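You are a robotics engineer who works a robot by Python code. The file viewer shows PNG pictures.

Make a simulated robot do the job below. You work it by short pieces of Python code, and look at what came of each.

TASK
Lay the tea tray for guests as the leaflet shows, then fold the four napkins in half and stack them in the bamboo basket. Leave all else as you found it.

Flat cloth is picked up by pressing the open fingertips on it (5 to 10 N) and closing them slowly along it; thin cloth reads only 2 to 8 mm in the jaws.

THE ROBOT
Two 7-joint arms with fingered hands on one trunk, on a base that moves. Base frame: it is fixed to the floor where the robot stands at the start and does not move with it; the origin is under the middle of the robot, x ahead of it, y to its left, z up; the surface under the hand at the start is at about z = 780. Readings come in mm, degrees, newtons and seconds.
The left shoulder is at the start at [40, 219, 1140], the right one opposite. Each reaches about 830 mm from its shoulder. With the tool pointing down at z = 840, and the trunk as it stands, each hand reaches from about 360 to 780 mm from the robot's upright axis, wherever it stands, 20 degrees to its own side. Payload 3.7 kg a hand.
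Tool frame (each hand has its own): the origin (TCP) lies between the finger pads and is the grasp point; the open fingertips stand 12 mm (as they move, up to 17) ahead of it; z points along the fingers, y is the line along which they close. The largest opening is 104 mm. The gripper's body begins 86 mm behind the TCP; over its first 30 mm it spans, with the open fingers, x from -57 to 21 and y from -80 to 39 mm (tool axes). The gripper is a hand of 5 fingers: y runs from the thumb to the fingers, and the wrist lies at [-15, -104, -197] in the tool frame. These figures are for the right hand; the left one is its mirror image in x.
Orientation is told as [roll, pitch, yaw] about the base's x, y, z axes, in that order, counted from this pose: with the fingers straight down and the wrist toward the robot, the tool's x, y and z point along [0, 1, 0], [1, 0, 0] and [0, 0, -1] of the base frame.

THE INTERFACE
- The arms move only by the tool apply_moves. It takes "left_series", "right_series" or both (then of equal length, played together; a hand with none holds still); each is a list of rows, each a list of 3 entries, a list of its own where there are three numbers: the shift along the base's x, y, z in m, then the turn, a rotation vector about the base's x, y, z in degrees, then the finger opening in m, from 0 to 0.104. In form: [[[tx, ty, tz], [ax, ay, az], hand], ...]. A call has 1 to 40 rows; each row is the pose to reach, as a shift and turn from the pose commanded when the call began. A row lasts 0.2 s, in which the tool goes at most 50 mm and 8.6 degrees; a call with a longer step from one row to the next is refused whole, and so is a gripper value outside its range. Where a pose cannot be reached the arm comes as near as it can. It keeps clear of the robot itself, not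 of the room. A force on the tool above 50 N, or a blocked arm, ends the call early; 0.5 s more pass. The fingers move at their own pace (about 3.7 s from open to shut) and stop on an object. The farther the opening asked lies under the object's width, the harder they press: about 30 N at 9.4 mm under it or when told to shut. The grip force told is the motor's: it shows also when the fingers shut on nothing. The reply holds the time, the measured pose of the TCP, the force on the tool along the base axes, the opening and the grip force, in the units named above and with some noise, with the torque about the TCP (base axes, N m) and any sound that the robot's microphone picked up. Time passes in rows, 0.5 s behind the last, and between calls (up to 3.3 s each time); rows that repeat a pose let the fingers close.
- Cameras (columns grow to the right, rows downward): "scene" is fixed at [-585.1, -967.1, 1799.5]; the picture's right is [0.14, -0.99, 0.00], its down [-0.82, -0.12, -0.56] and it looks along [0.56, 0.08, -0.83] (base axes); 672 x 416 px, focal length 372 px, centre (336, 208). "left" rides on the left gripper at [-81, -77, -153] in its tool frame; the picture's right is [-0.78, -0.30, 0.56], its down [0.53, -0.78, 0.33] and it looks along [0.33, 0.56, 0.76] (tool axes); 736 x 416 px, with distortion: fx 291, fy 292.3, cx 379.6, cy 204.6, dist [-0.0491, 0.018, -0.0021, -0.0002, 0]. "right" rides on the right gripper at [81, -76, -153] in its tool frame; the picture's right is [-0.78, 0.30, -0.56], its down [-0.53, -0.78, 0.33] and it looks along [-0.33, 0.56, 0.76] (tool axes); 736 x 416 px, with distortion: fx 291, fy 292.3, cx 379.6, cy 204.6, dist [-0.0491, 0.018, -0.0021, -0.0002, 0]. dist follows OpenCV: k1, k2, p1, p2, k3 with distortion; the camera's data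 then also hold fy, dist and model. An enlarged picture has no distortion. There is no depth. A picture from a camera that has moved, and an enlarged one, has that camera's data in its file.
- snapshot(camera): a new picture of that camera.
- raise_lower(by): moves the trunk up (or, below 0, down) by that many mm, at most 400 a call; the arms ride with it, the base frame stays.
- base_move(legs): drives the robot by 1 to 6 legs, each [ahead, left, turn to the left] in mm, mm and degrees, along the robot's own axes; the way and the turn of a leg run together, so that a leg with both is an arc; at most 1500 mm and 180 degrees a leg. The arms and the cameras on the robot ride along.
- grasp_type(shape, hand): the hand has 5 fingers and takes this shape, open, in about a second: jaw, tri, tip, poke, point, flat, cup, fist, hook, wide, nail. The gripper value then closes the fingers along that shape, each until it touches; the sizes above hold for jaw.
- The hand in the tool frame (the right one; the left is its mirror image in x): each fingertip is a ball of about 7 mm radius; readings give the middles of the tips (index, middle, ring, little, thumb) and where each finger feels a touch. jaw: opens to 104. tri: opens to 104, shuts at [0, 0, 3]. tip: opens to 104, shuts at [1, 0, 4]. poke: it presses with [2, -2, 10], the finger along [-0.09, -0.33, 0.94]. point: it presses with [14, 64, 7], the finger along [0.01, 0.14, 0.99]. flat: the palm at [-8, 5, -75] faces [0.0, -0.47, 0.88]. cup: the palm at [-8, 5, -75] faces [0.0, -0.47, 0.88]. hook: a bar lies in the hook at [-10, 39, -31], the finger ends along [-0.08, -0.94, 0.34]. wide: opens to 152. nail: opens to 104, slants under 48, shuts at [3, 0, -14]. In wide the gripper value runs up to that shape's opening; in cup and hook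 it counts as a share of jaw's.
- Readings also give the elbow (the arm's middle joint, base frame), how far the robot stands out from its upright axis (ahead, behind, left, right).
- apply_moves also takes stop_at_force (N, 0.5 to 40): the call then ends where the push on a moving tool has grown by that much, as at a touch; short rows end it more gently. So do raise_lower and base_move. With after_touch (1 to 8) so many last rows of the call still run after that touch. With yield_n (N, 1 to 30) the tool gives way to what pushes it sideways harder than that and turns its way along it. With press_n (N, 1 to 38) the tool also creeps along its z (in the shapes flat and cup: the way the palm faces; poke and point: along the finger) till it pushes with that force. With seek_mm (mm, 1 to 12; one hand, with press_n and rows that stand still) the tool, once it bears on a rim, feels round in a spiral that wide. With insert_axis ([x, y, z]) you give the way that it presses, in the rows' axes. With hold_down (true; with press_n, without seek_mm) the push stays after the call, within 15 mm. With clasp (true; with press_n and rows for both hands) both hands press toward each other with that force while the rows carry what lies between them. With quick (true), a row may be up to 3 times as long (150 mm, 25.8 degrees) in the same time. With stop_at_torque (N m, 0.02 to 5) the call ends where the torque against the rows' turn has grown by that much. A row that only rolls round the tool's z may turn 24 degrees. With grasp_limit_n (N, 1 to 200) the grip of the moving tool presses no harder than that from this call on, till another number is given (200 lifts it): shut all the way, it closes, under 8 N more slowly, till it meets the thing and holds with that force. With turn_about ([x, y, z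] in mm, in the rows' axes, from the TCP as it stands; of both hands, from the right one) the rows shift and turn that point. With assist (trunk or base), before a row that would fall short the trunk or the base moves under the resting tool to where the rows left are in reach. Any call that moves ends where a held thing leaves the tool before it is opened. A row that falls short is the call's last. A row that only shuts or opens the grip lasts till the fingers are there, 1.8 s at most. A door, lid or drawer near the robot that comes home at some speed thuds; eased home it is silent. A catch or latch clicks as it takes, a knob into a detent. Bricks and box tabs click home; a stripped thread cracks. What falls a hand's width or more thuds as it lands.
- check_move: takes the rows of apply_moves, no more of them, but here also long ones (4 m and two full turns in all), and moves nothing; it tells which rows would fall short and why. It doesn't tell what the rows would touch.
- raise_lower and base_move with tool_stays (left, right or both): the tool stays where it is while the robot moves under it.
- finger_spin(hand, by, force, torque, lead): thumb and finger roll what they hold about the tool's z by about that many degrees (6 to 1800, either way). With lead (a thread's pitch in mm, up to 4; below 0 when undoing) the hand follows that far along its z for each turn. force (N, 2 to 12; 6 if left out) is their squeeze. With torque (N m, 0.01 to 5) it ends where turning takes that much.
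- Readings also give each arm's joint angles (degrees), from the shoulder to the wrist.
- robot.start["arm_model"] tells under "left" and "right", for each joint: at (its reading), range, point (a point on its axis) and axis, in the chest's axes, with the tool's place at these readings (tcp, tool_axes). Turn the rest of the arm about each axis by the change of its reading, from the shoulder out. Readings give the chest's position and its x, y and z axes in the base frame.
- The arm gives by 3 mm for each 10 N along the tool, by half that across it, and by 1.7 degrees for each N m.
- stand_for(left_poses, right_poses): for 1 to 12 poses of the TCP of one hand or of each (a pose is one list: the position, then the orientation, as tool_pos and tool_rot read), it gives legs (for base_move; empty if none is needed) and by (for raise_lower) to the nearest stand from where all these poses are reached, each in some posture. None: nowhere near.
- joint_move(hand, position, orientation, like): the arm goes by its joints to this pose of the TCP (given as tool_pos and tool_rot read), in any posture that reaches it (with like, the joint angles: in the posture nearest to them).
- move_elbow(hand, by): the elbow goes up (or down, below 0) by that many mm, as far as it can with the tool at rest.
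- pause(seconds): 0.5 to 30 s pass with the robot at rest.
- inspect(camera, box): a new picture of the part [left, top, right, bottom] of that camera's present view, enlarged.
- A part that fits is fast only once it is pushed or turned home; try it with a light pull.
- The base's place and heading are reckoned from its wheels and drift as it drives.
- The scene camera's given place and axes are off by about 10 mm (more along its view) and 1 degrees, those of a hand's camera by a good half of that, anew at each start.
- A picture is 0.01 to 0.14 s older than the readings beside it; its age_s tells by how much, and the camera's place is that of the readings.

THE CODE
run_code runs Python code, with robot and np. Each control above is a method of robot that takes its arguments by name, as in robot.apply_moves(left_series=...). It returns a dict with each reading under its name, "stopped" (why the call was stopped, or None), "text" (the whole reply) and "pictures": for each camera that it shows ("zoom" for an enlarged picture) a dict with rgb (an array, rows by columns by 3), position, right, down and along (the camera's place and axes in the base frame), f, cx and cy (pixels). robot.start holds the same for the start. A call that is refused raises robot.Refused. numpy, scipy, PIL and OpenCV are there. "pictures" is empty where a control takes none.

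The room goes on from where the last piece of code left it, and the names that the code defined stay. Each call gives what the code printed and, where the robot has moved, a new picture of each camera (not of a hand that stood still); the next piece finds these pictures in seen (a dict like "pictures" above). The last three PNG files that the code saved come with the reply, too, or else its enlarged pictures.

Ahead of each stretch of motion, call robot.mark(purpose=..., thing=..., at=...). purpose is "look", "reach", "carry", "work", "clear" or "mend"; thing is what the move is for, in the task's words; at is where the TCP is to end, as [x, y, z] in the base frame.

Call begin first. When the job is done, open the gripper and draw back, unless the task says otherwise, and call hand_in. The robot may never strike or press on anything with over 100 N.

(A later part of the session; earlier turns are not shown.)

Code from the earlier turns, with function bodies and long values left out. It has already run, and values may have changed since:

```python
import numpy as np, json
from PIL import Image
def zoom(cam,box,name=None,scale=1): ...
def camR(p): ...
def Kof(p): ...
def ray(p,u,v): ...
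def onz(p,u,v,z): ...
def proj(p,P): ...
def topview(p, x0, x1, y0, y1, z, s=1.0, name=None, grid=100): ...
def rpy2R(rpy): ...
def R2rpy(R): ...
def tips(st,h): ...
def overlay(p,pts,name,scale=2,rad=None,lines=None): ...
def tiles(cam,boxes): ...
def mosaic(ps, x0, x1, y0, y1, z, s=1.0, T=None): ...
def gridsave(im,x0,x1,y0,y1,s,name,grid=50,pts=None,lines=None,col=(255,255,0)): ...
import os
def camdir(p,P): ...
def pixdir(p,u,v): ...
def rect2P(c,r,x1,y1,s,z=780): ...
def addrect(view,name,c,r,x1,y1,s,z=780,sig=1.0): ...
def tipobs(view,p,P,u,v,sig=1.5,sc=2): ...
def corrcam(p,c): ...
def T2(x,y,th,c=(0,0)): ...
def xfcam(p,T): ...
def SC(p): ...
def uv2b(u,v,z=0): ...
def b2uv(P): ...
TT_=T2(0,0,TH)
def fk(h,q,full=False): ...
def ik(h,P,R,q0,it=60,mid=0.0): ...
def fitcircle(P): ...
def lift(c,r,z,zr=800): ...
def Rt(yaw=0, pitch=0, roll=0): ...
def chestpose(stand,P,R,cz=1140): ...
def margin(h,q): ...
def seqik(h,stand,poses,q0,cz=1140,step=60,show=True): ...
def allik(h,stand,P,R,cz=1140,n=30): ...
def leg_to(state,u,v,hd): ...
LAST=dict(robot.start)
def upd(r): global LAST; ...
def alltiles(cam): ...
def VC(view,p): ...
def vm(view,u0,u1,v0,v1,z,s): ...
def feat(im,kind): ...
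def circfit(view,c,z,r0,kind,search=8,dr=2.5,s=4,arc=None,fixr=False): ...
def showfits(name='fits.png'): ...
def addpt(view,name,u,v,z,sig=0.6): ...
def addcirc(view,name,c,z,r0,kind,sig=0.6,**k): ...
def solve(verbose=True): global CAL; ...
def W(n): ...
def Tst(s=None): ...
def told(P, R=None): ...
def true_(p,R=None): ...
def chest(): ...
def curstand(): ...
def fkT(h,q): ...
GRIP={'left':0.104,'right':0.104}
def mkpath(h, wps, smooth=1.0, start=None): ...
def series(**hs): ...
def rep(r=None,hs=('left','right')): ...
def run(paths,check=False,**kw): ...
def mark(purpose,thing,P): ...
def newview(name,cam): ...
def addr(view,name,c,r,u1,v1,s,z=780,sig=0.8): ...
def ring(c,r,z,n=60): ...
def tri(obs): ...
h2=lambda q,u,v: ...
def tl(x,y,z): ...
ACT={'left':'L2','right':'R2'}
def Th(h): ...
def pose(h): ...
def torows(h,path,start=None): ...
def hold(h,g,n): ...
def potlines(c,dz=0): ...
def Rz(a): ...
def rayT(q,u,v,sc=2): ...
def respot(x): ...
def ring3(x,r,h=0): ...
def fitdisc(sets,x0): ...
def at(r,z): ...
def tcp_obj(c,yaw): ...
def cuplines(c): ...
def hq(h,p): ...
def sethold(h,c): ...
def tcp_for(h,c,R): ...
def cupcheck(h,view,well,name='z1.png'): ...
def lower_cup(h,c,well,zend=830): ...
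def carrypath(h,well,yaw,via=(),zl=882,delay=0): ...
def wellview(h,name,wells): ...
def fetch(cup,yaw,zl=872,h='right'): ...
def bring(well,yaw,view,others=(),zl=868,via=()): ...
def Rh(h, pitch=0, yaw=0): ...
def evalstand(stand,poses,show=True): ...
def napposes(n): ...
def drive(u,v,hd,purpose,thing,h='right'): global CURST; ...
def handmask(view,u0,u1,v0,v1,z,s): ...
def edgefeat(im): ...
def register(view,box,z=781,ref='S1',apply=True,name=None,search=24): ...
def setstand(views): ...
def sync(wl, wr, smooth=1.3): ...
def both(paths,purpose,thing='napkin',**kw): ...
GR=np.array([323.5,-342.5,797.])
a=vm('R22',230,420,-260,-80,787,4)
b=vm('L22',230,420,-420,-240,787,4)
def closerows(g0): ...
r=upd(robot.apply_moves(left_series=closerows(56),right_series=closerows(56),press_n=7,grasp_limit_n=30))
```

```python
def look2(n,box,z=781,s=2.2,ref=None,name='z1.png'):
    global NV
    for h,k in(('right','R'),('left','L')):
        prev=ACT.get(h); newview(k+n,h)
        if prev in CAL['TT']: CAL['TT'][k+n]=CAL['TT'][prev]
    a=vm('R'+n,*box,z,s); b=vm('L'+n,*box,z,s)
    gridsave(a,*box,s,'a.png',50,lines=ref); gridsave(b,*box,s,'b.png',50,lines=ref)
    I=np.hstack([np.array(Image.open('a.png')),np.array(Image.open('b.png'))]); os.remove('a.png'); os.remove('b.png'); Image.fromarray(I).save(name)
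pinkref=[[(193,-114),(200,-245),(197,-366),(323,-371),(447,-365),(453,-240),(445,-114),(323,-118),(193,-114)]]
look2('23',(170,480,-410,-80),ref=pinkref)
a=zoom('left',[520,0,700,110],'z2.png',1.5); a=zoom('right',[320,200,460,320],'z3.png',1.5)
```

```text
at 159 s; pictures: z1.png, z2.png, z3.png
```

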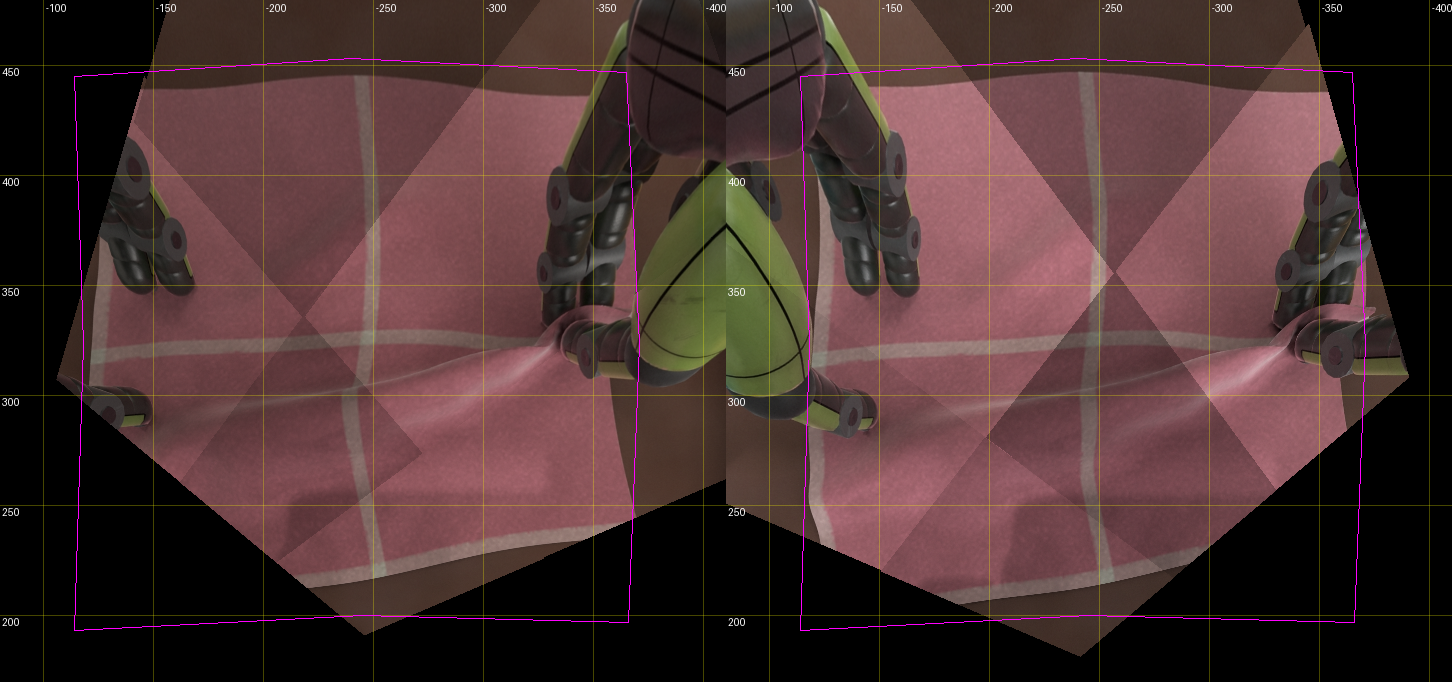

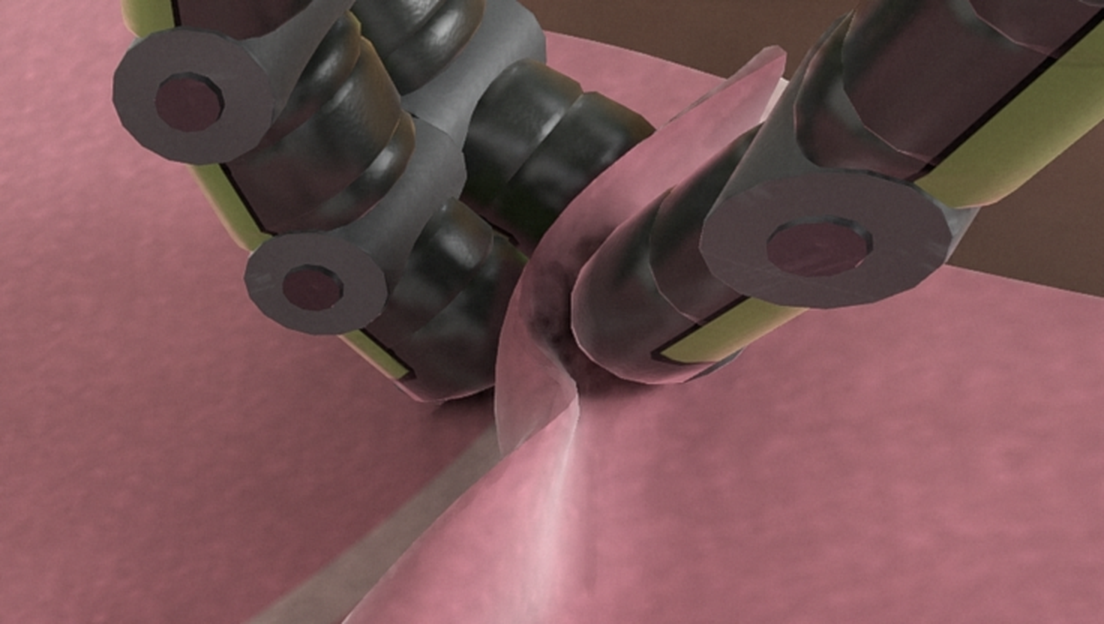

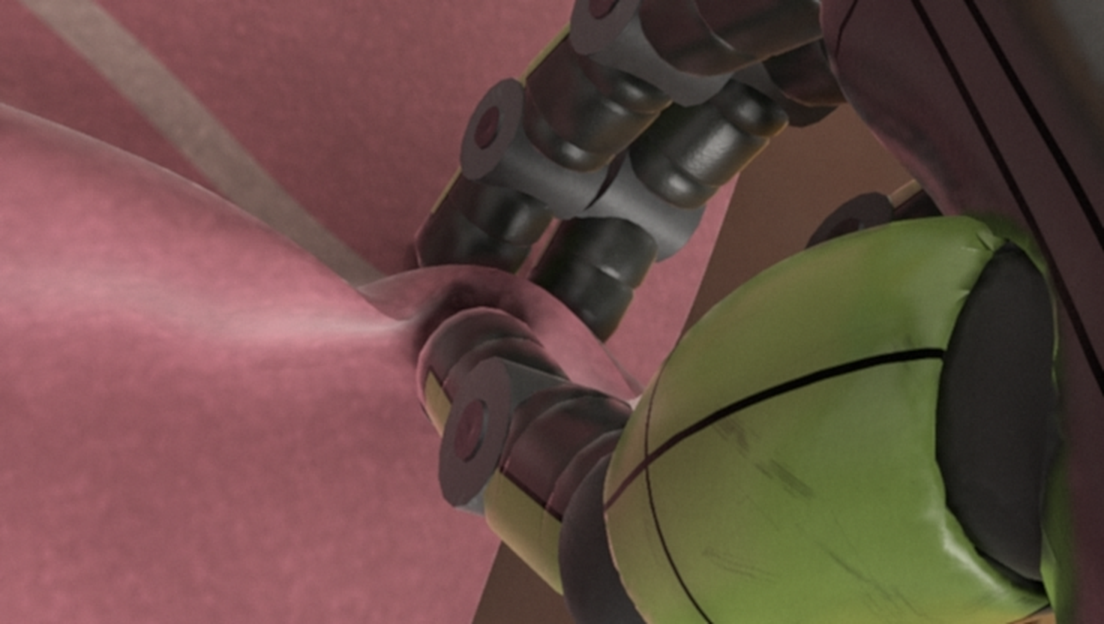

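```python
mark('work','napkin',pose('right')[0])
r=upd(robot.apply_moves(left_series=hold('left',40.6,2)+hold('left',0,3),right_series=hold('right',0,5),press_n=7,grasp_limit_n=30)); rep(r)
print(LAST['left_fingertips'],LAST['right_fingertips'])
look2('24',(170,480,-410,-80),ref=pinkref)
```

```text
STOPPED: stopped in row 3 (left hand): the held thing left the tool; the commanded pose is now the measured one
left [ 317.1 -149.5  797.3] [-0.3 -0.4 -9.9] F [-1.6  0.3  7. ] T [0.06 0.13 0.  ] w 0.0 gf 0.0 q [25, 46, -44, 124, 25, -77, 46]
right [ 324.6 -340.8  789.6] [ 0.3 -0.6  9.7] F [-0.4  0.5  0.6] T [-0.02 -0.02 -0.02] w 5.7 gf 30.1 q [49, 25, -76, 113, 19, -86, 69]
  | left_mean force: [-0.27, 0.08, 6.46]
  | left_touch: [-, -, -, -, [-1.8, -11.1, 9.6]]
  | right_mean force: [-0.47, 0.04, 7.39]
  | left joints allow a turn about the tool's z of: [220.0, -70.0]
  | right joints allow a turn about the tool's z of: [40.0, -230.0]
  | stopped in row 3 (left hand): the held thing left the tool; the commanded pose is now the measured one
[[-9.4, 0.4, 3.1], [9.2, -2.3, 4.4], [24.1, -6.5, -54.9], [36.0, -8.0, -62.4], [-0.3, -10.0, 3.1]] [[6.5, 10.3, 2.9], [-10.9, 4.0, 1.8], [-25.3, -4.8, -65.0], [-36.3, -5.9, -69.3], [2.4, -4.3, 0.3]]
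at 163 s; pictures: scene, right, left, z1.png
```

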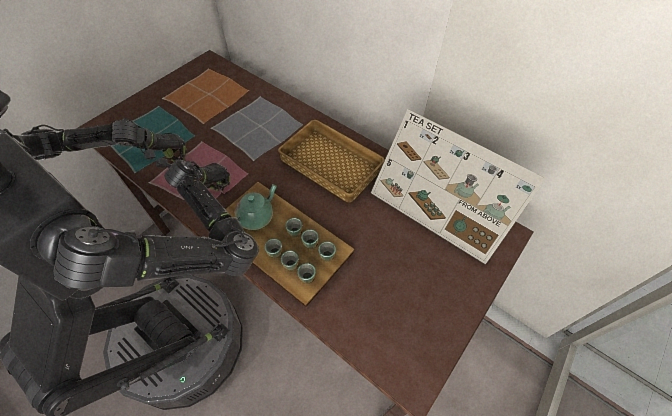

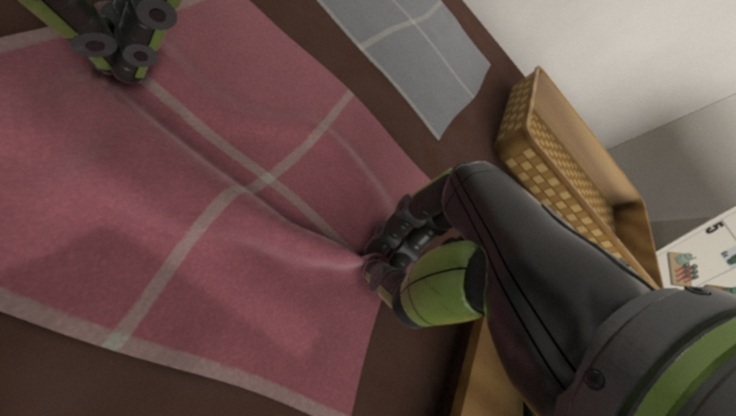

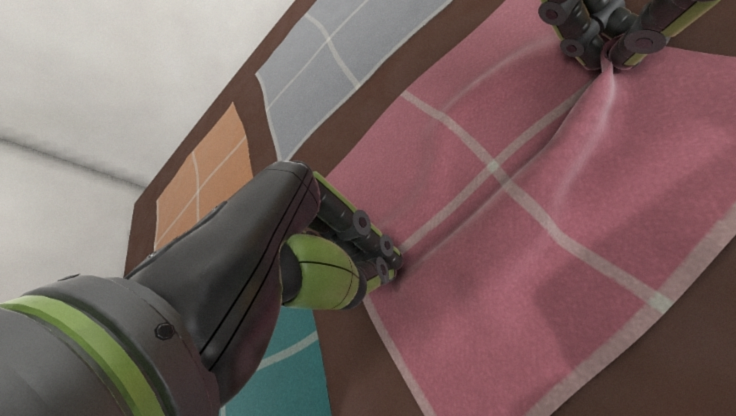

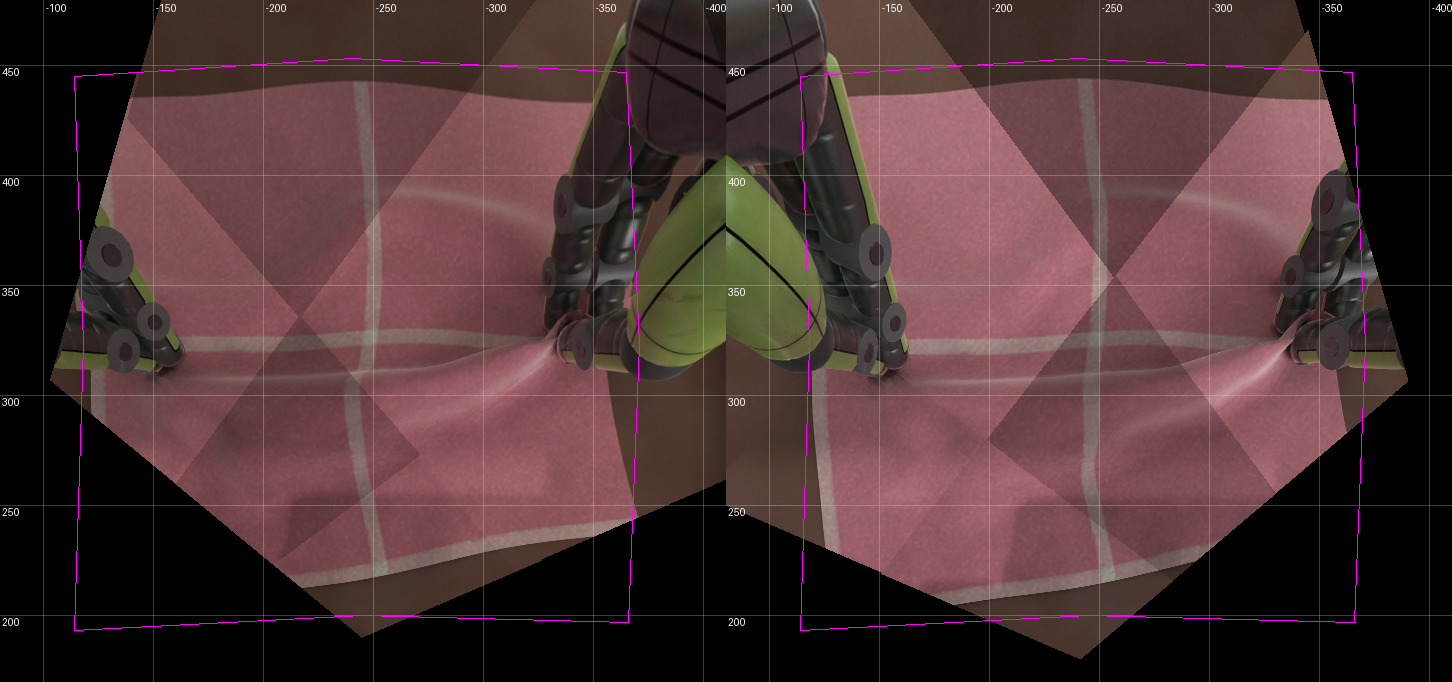

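```python
a=zoom('right',[50,0,200,110],'z2.png',2); a=zoom('left',[330,210,450,310],'z3.png',2)
print(r['text'])
```

```text
time_s: 162.1
left_tool_pos: [202.3, -301.3, 797.3]
left_tool_rot: [-0.3, -0.4, -40.6]
left_force: [-1.2, 1.1, 7.0]
left_mean force: [-0.27, 0.08, 6.46]
left_torque: [0.12, 0.08, 0.0]
left_grip_width: 0.0
left_grip_force: 0.0
left_shape: tri
left_fingertips: [[-9.4, 0.4, 3.1], [9.2, -2.3, 4.4], [24.1, -6.5, -54.9], [36.0, -8.0, -62.4], [-0.3, -10.0, 3.1]]
left_touch: [-, -, -, -, [-1.8, -11.1, 9.6]]
left_joint angles: [24.8, 45.9, -43.6, 124.3, 25.4, -76.8, 45.5]
left_elbow: [95.9, 65.0, 938.1]
right_tool_pos: [108.6, -469.9, 789.6]
right_tool_rot: [0.3, -0.6, -20.7]
right_force: [-0.1, 0.6, 0.6]
right_mean force: [-0.47, 0.04, 7.39]
right_torque: [-0.03, -0.01, -0.02]
right_grip_width: 5.7
right_grip_force: 30.1
right_shape: tri
right_fingertips: [[6.5, 10.3, 2.9], [-10.9, 4.0, 1.8], [-25.3, -4.8, -65.0], [-36.3, -5.9, -69.3], [2.4, -4.3, 0.3]]
right_joint angles: [49.3, 25.0, -75.9, 113.3, 19.1, -85.6, 69.4]
right_elbow: [-197.1, -659.9, 951.9]
left joints allow a turn about the tool's z of: [220.0, -70.0]
right joints allow a turn about the tool's z of: [40.0, -230.0]
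trunk travel left (down, up): [-378.0, 94.0]
robot x, y, heading: [-258.4, -236.2, -30.9]
stands out: [480.0, 360.0, 510.0, 400.0]
chest position: [-254.6, -234.6, 1140.3]
chest axes: [[0.8607, -0.5092, -0.0007], [0.5092, 0.8607, -0.0006], [0.0009, 0.0002, 1.0]]
stopped in row 3 (left hand): the held thing left the tool; the commanded pose is now the measured one
at 163 s; pictures: z2.png, z3.png
```

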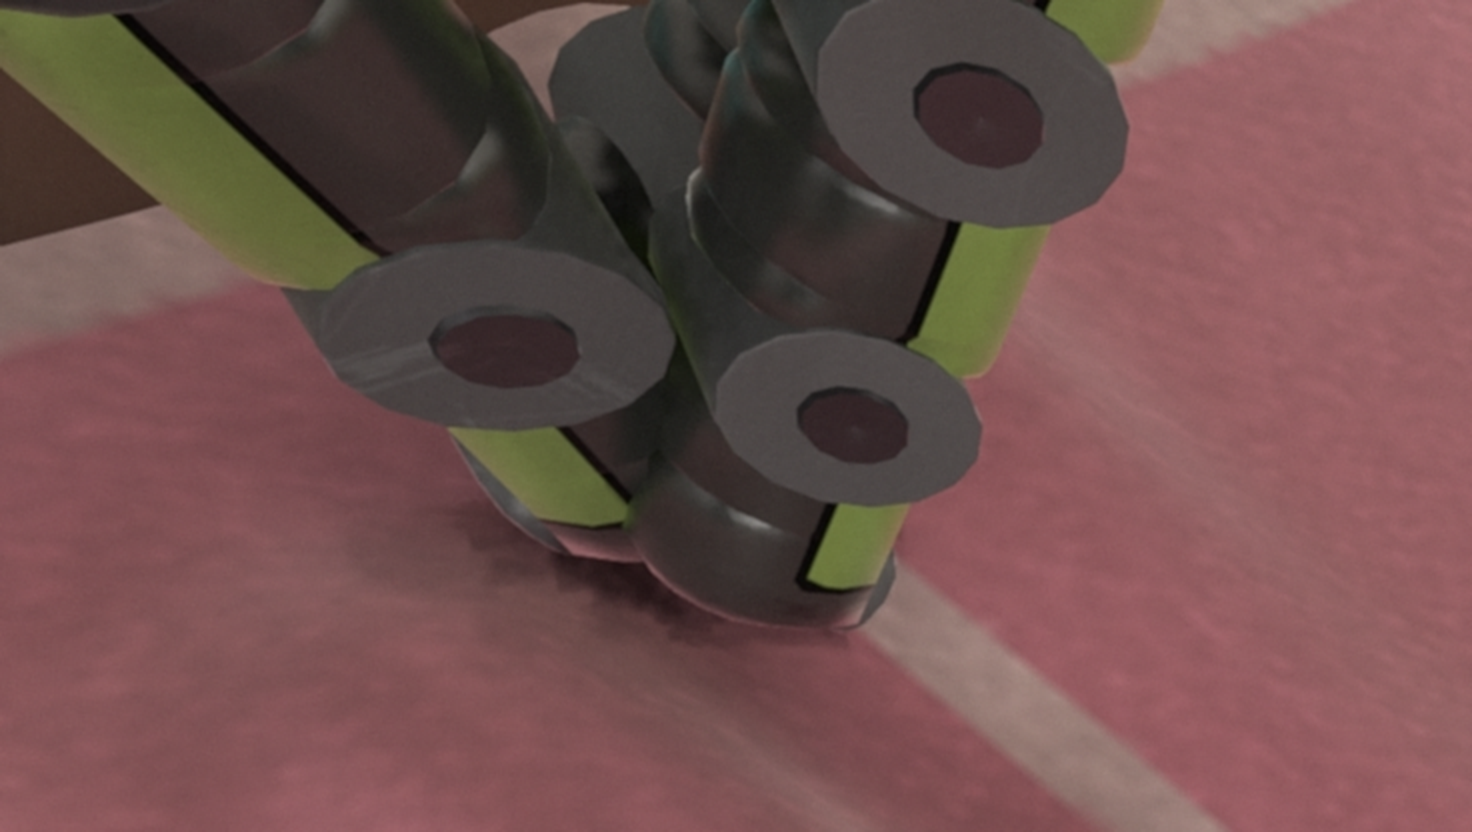

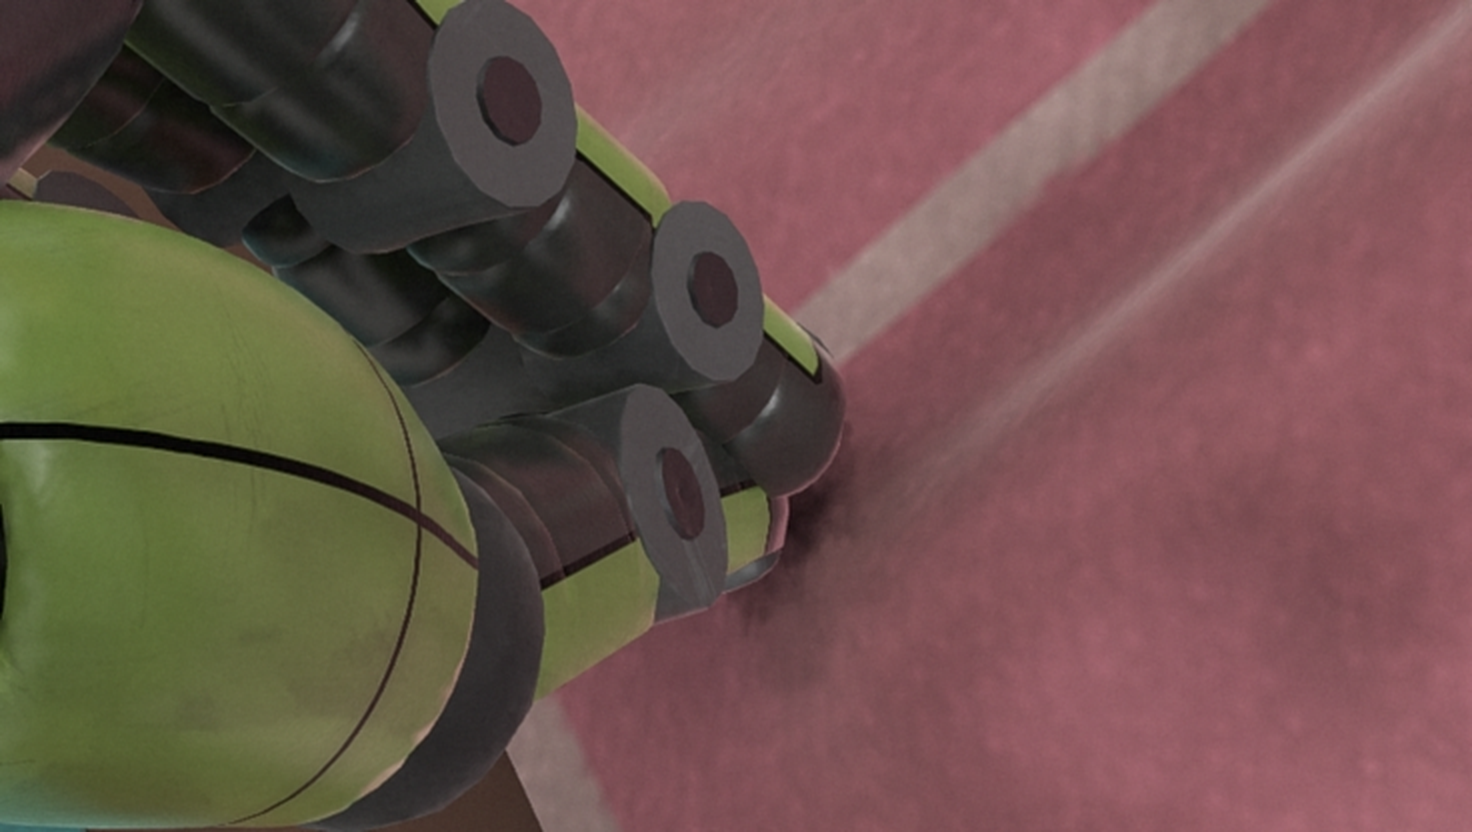

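```python
P,R=pose('left'); G2=np.array([315.,-146.,799.])
mark('mend','napkin',G2)
r=run({'left':mkpath('left',[(P+[0,0,12],Rh('left'),0,8),(G2+[0,0,10],None,70,5,11),(G2,None,70,6)],smooth=.5)})
r=upd(robot.apply_moves(left_series=hold('left',70,7),press_n=6)); rep(r,['left']); print(LAST['left_fingertips'])
```

```text
left [ 316.3 -146.4  796.8] [ 0.   0.1 -9.9] F [-0.1 -0.1  2. ] T [ 0.04 -0.12  0.01] w 71.4 gf 0.1 q [25, 46, -43, 124, 26, -77, 45]
  | left joints allow a turn about the tool's z of: [220.0, -50.0]
left [ 316.7 -146.2  797. ] [ 0.1 -0.3 -9.9] F [-0.6  0.4  5.3] T [ 0.01 -0.19  0.02] w 65.8 gf 0.0 q [25, 46, -43, 124, 25, -77, 45]
  | left_mean force: [-0.05, 0.4, 5.68]
  | right_mean force: [0.18, 0.27, 0.82]
  | left joints allow a turn about the tool's z of: [220.0, -50.0]
[[-9.0, 41.8, 3.6], [9.1, 41.0, 4.6], [24.3, -6.6, -54.6], [36.0, -8.0, -62.4], [-1.2, -41.0, 1.8]]
at 169 s; pictures: scene, left
```

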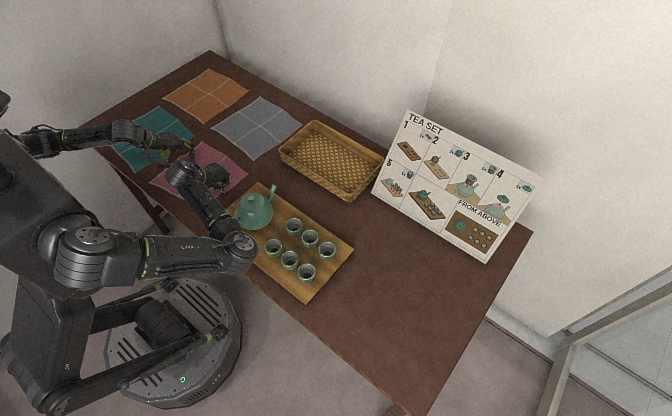

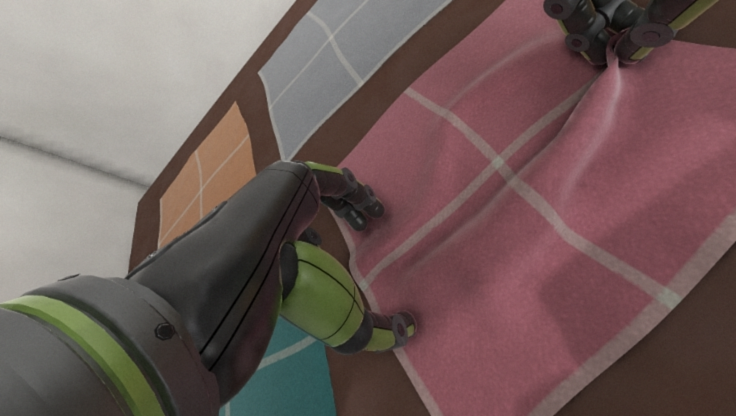

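```python
M=(np.linalg.inv(Th('left'))@TT_)[:3,:3]; rv=[float(a) for a in M@[0,-1.8,0]]
rows=[[[0,0,0],rv,0.066]]*4+[[[0,0,0],rv,0.0]]*14
mark('work','napkin',pose('left')[0])
r=upd(robot.apply_moves(left_series=rows,press_n=8,grasp_limit_n=30)); GRIP['left']=0.; rep(r); print(LAST['left_fingertips'])
look2('25',(170,480,-410,-80),ref=pinkref)
```

```text
STOPPED: stopped in row 10 (left hand): the held thing left the tool; the commanded pose is now the measured one
left [ 317.8 -144.1  797.5] [ 0.2 -2.5 -9.6] F [-0.5  1.9  6.7] T [ 0.   -0.08  0.05] w 0.0 gf 0.0 q [23, 47, -43, 125, 23, -75, 46]
right [ 324.6 -340.8  789.6] [ 0.2 -0.5  9.7] F [ 0.  -0.2  0.6] T [ 0.05 -0.02  0.02] w 5.7 gf 30.4 q [49, 25, -76, 113, 19, -86, 69]
  | left_mean force: [-0.59, 0.5, 6.79]
  | right_mean force: [-0.01, 0.24, 0.75]
  | left joints allow a turn about the tool's z of: [230.0, -50.0]
  | stopped in row 10 (left hand): the held thing left the tool; the commanded pose is now the measured one
[[-9.5, 9.9, 4.5], [8.4, -0.4, 1.8], [25.4, -6.9, -56.4], [36.0, -8.0, -62.4], [-1.8, 3.0, -0.4]]
at 187 s; pictures: scene, left, z1.png
```

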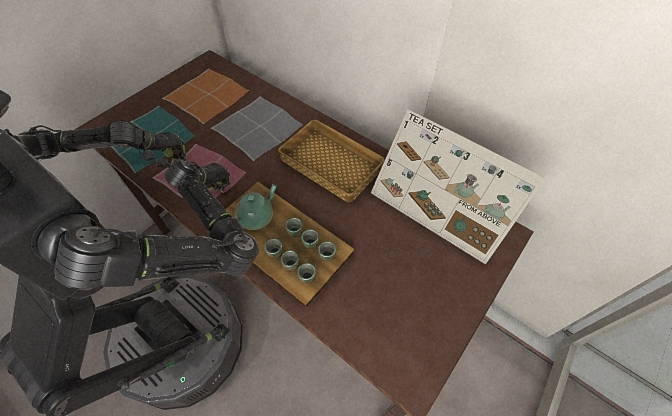

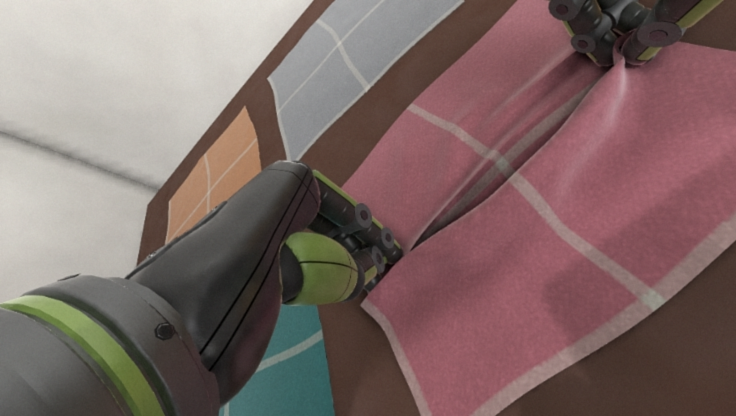

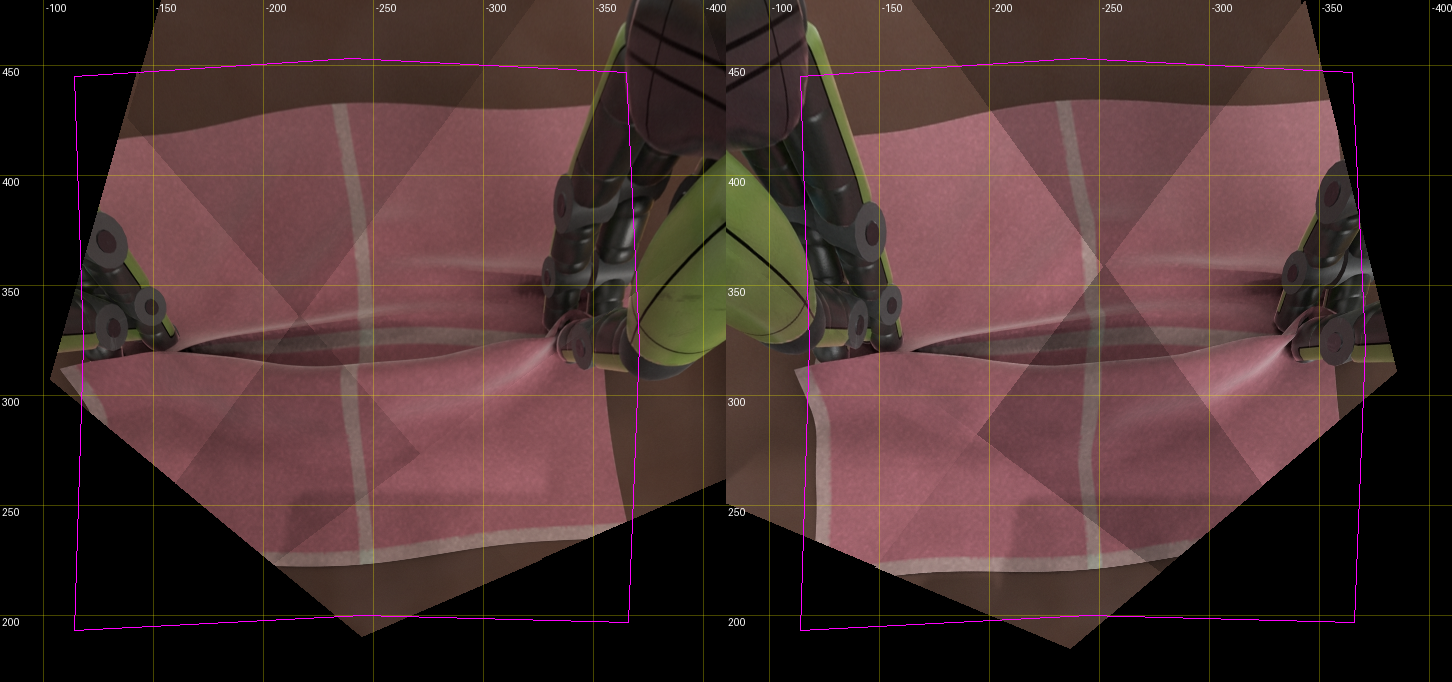

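```python
a=zoom('right',[40,10,220,130],'z2.png',2); a=zoom('left',[330,200,480,320],'z3.png',2); a=zoom('scene',[140,130,240,200],'z1.png',2)
```

```text
at 192 s; pictures: z2.png, z3.png, z1.png
```

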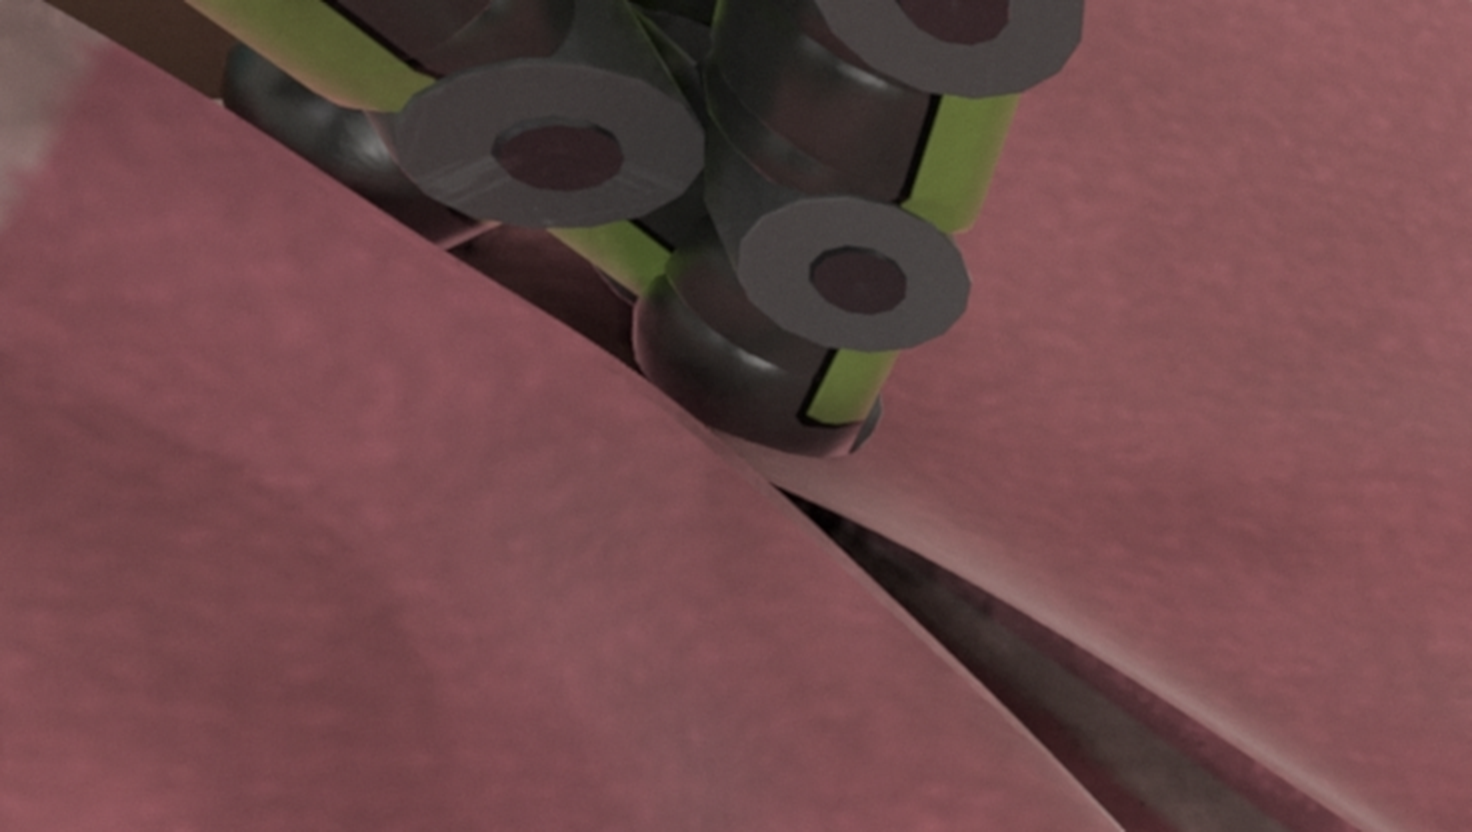

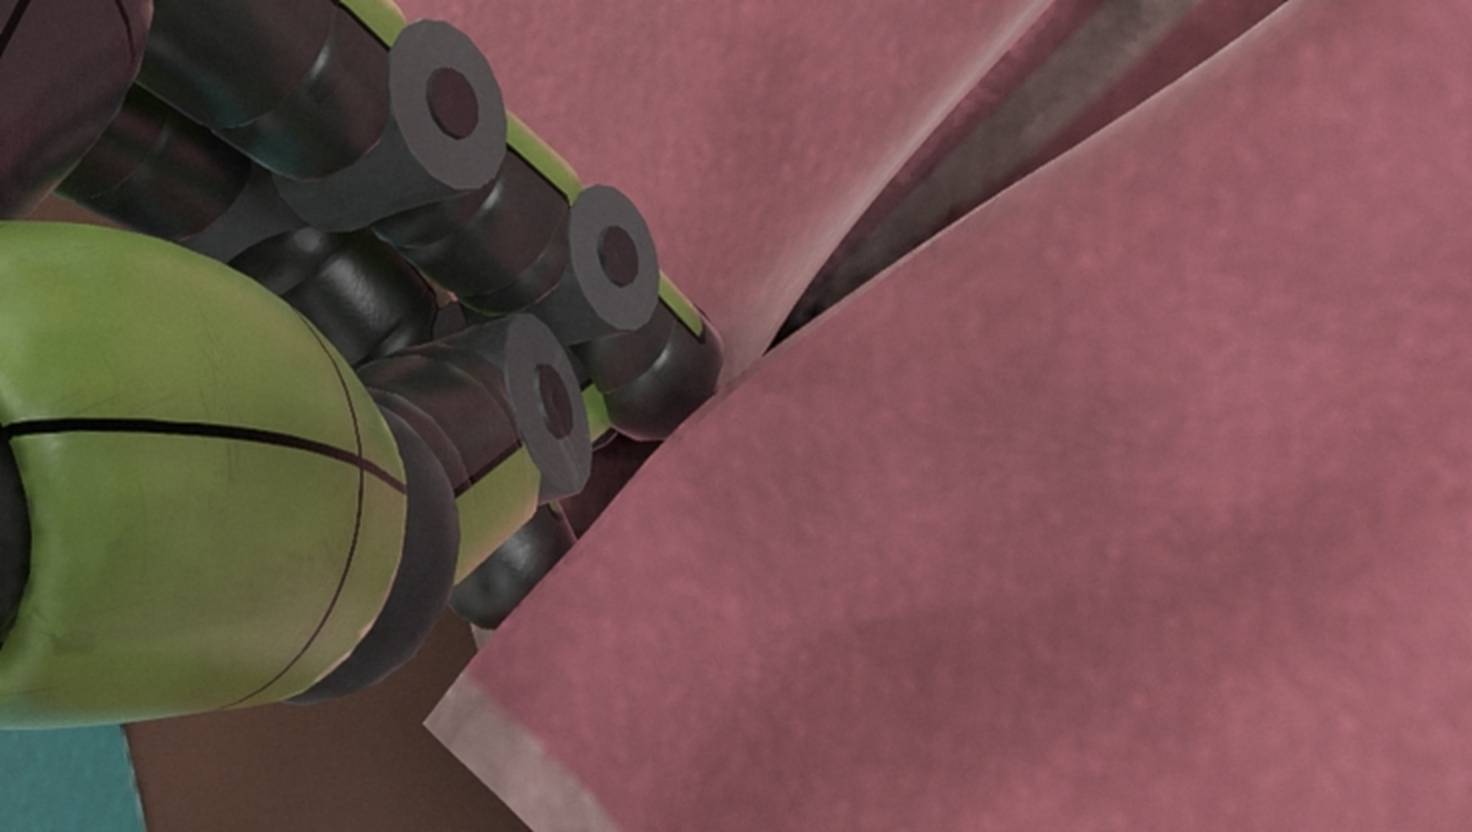

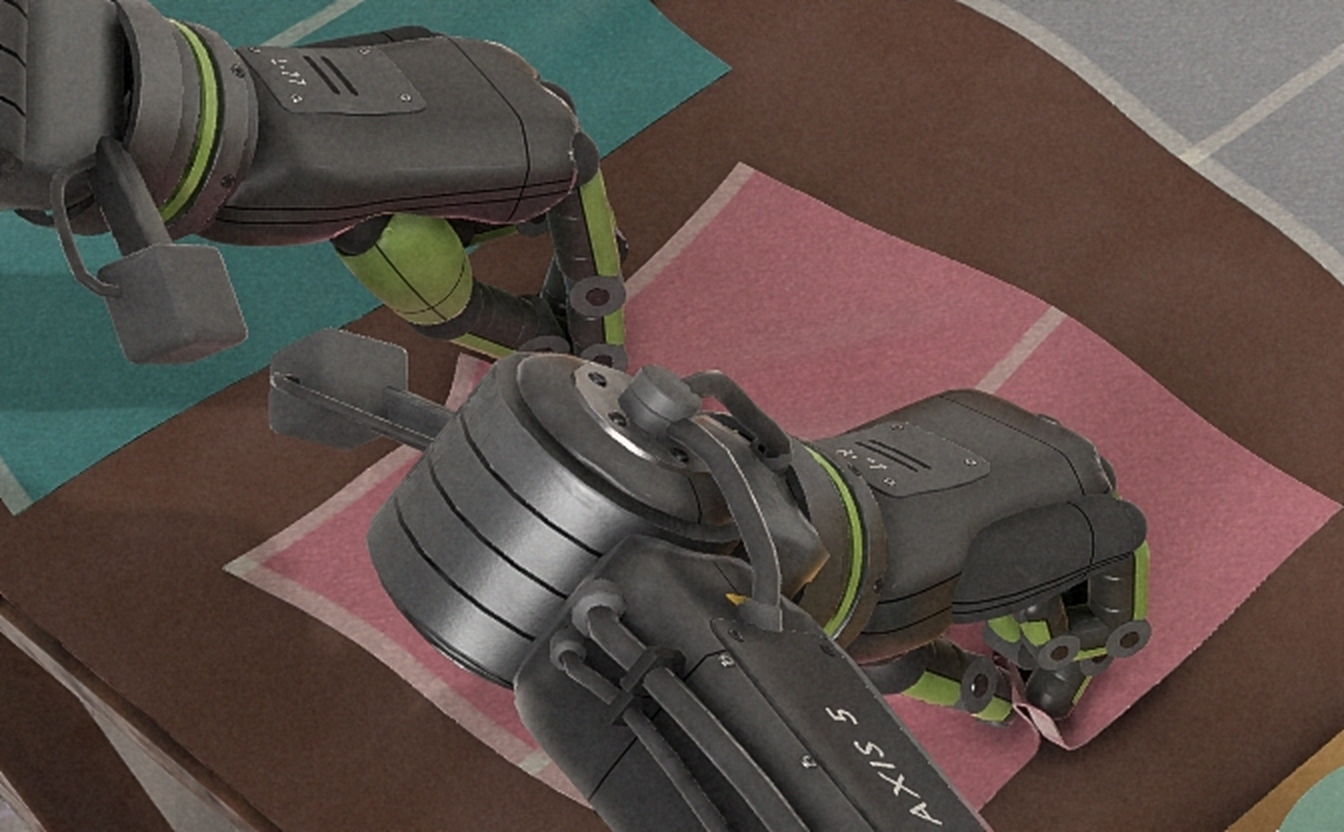

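```python
rv=[float(a) for a in M@[0,1.2,0]]
mark('mend','napkin',pose('left')[0])
r=upd(robot.apply_moves(left_series=[[[0,0,0],rv,0.056]],press_n=3)); GRIP['left']=.056; rep(r); print(LAST['left_fingertips'])
look2('26',(170,480,-410,-80),ref=pinkref)
```

```text
left [ 319.2 -145.3  797.6] [ 0.  -1.3 -9.6] F [ 3.3 -1.6  4.3] T [0.07 0.06 0.04] w 30.8 gf 0.1 q [24, 46, -43, 124, 24, -76, 46]
right [ 324.9 -341.   789.5] [ 0.2 -0.5  9.7] F [-0.4  0.6  1.9] T [0.02 0.01 0.01] w 5.7 gf 30.6 q [49, 25, -76, 113, 19, -86, 69]
  | left joints allow a turn about the tool's z of: [220.0, -50.0]
[[-9.1, 29.7, 5.0], [9.4, 28.3, 3.7], [25.5, -8.0, -57.2], [35.7, -8.4, -63.6], [-0.9, -22.0, 2.8]]
at 194 s; pictures: scene, left, z1.png
```

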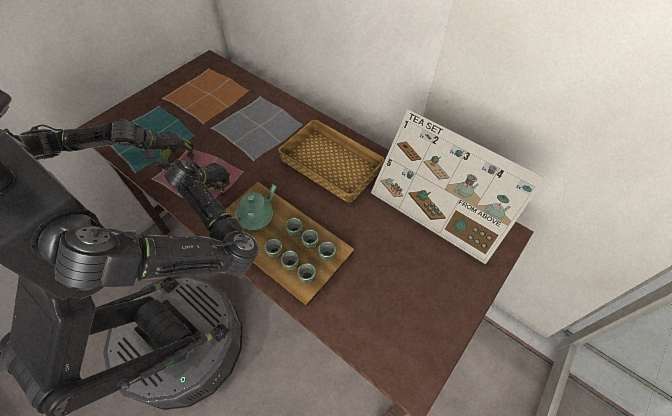

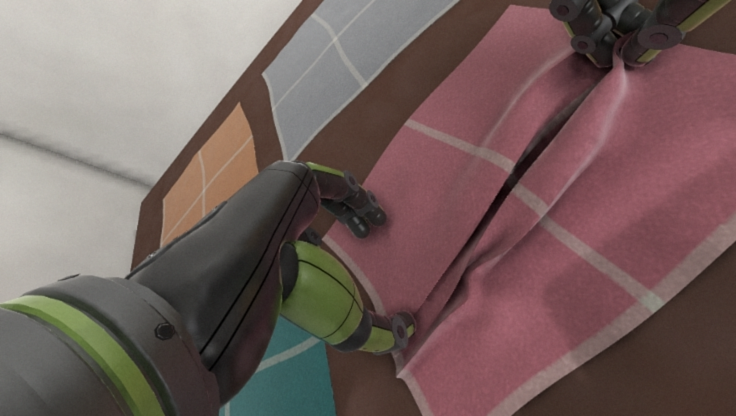

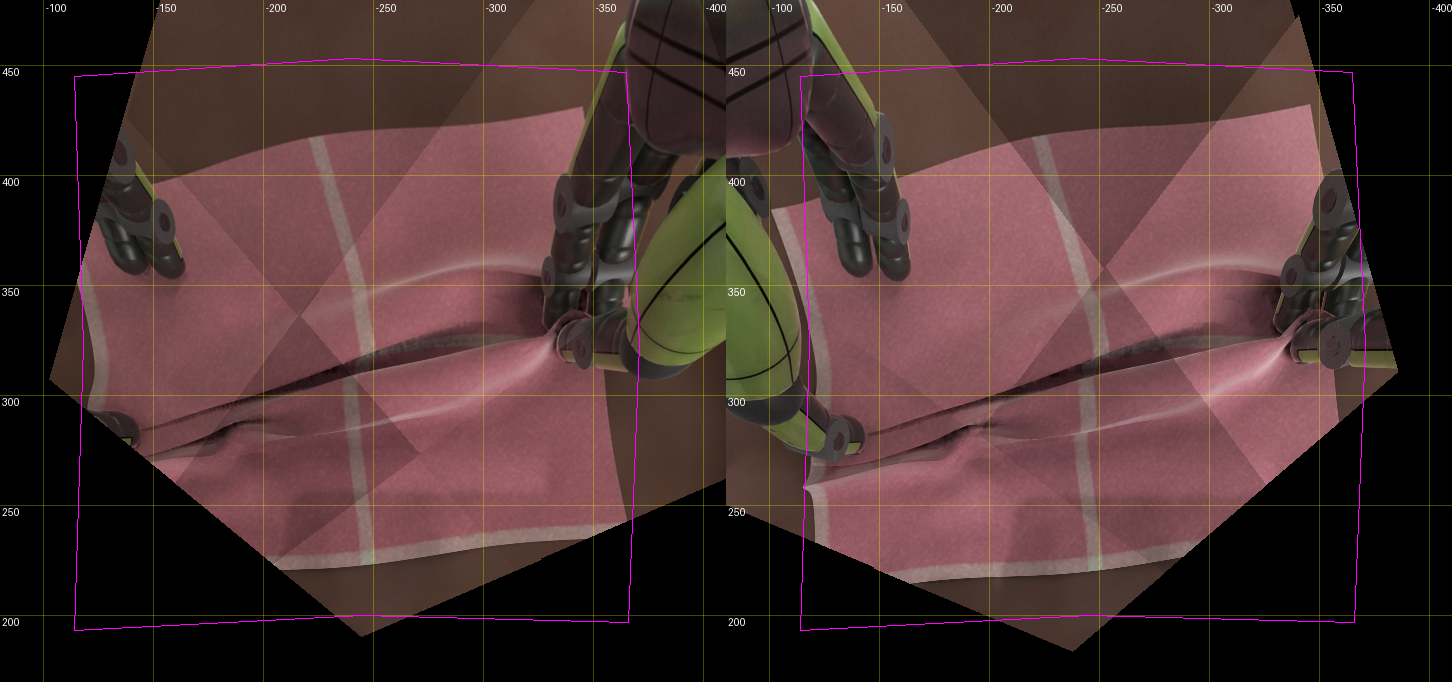

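```python
P,R=pose('left'); A=np.array([358.,-142.,799.])
mark('mend','napkin',A+[80,0,0])
r=run({'left':mkpath('left',[(P+[0,0,16],Rh('left'),None,8),(A+[0,0,14],None,14,8,6),(A,None,14,6)],smooth=.7)})
P,R=pose('left')
p=[(P,R,.014)]*3+mkpath('left',[(P+[78,-4,0],None,14,9)],smooth=1)
r=run({'left':p},press_n=3.5)
look2('27',(170,520,-410,-80),ref=pinkref)
```

```text
left [ 357.2 -141.5  797.2] [ -0.1   0.  -10.1] F [ 0.  -0.2  2.3] T [ 0.05 -0.01  0.01] w 14.7 gf 0.1 q [29, 43, -43, 116, 29, -75, 40]
  | left_touch: [-, -, -, -, [-3.0, -18.0, 12.1]]
  | left joints allow a turn about the tool's z of: [210.0, -60.0]
left [ 434.7 -146.5  798.3] [ -0.2   0.  -10.2] F [-0.9  0.1  3.9] T [-0.01  0.04 -0.03] w 13.3 gf 0.2 q [38, 35, -44, 98, 32, -71, 32]
  | left joints allow a turn about the tool's z of: [130.0, -80.0]
at 201 s; pictures: scene, left, z1.png
```

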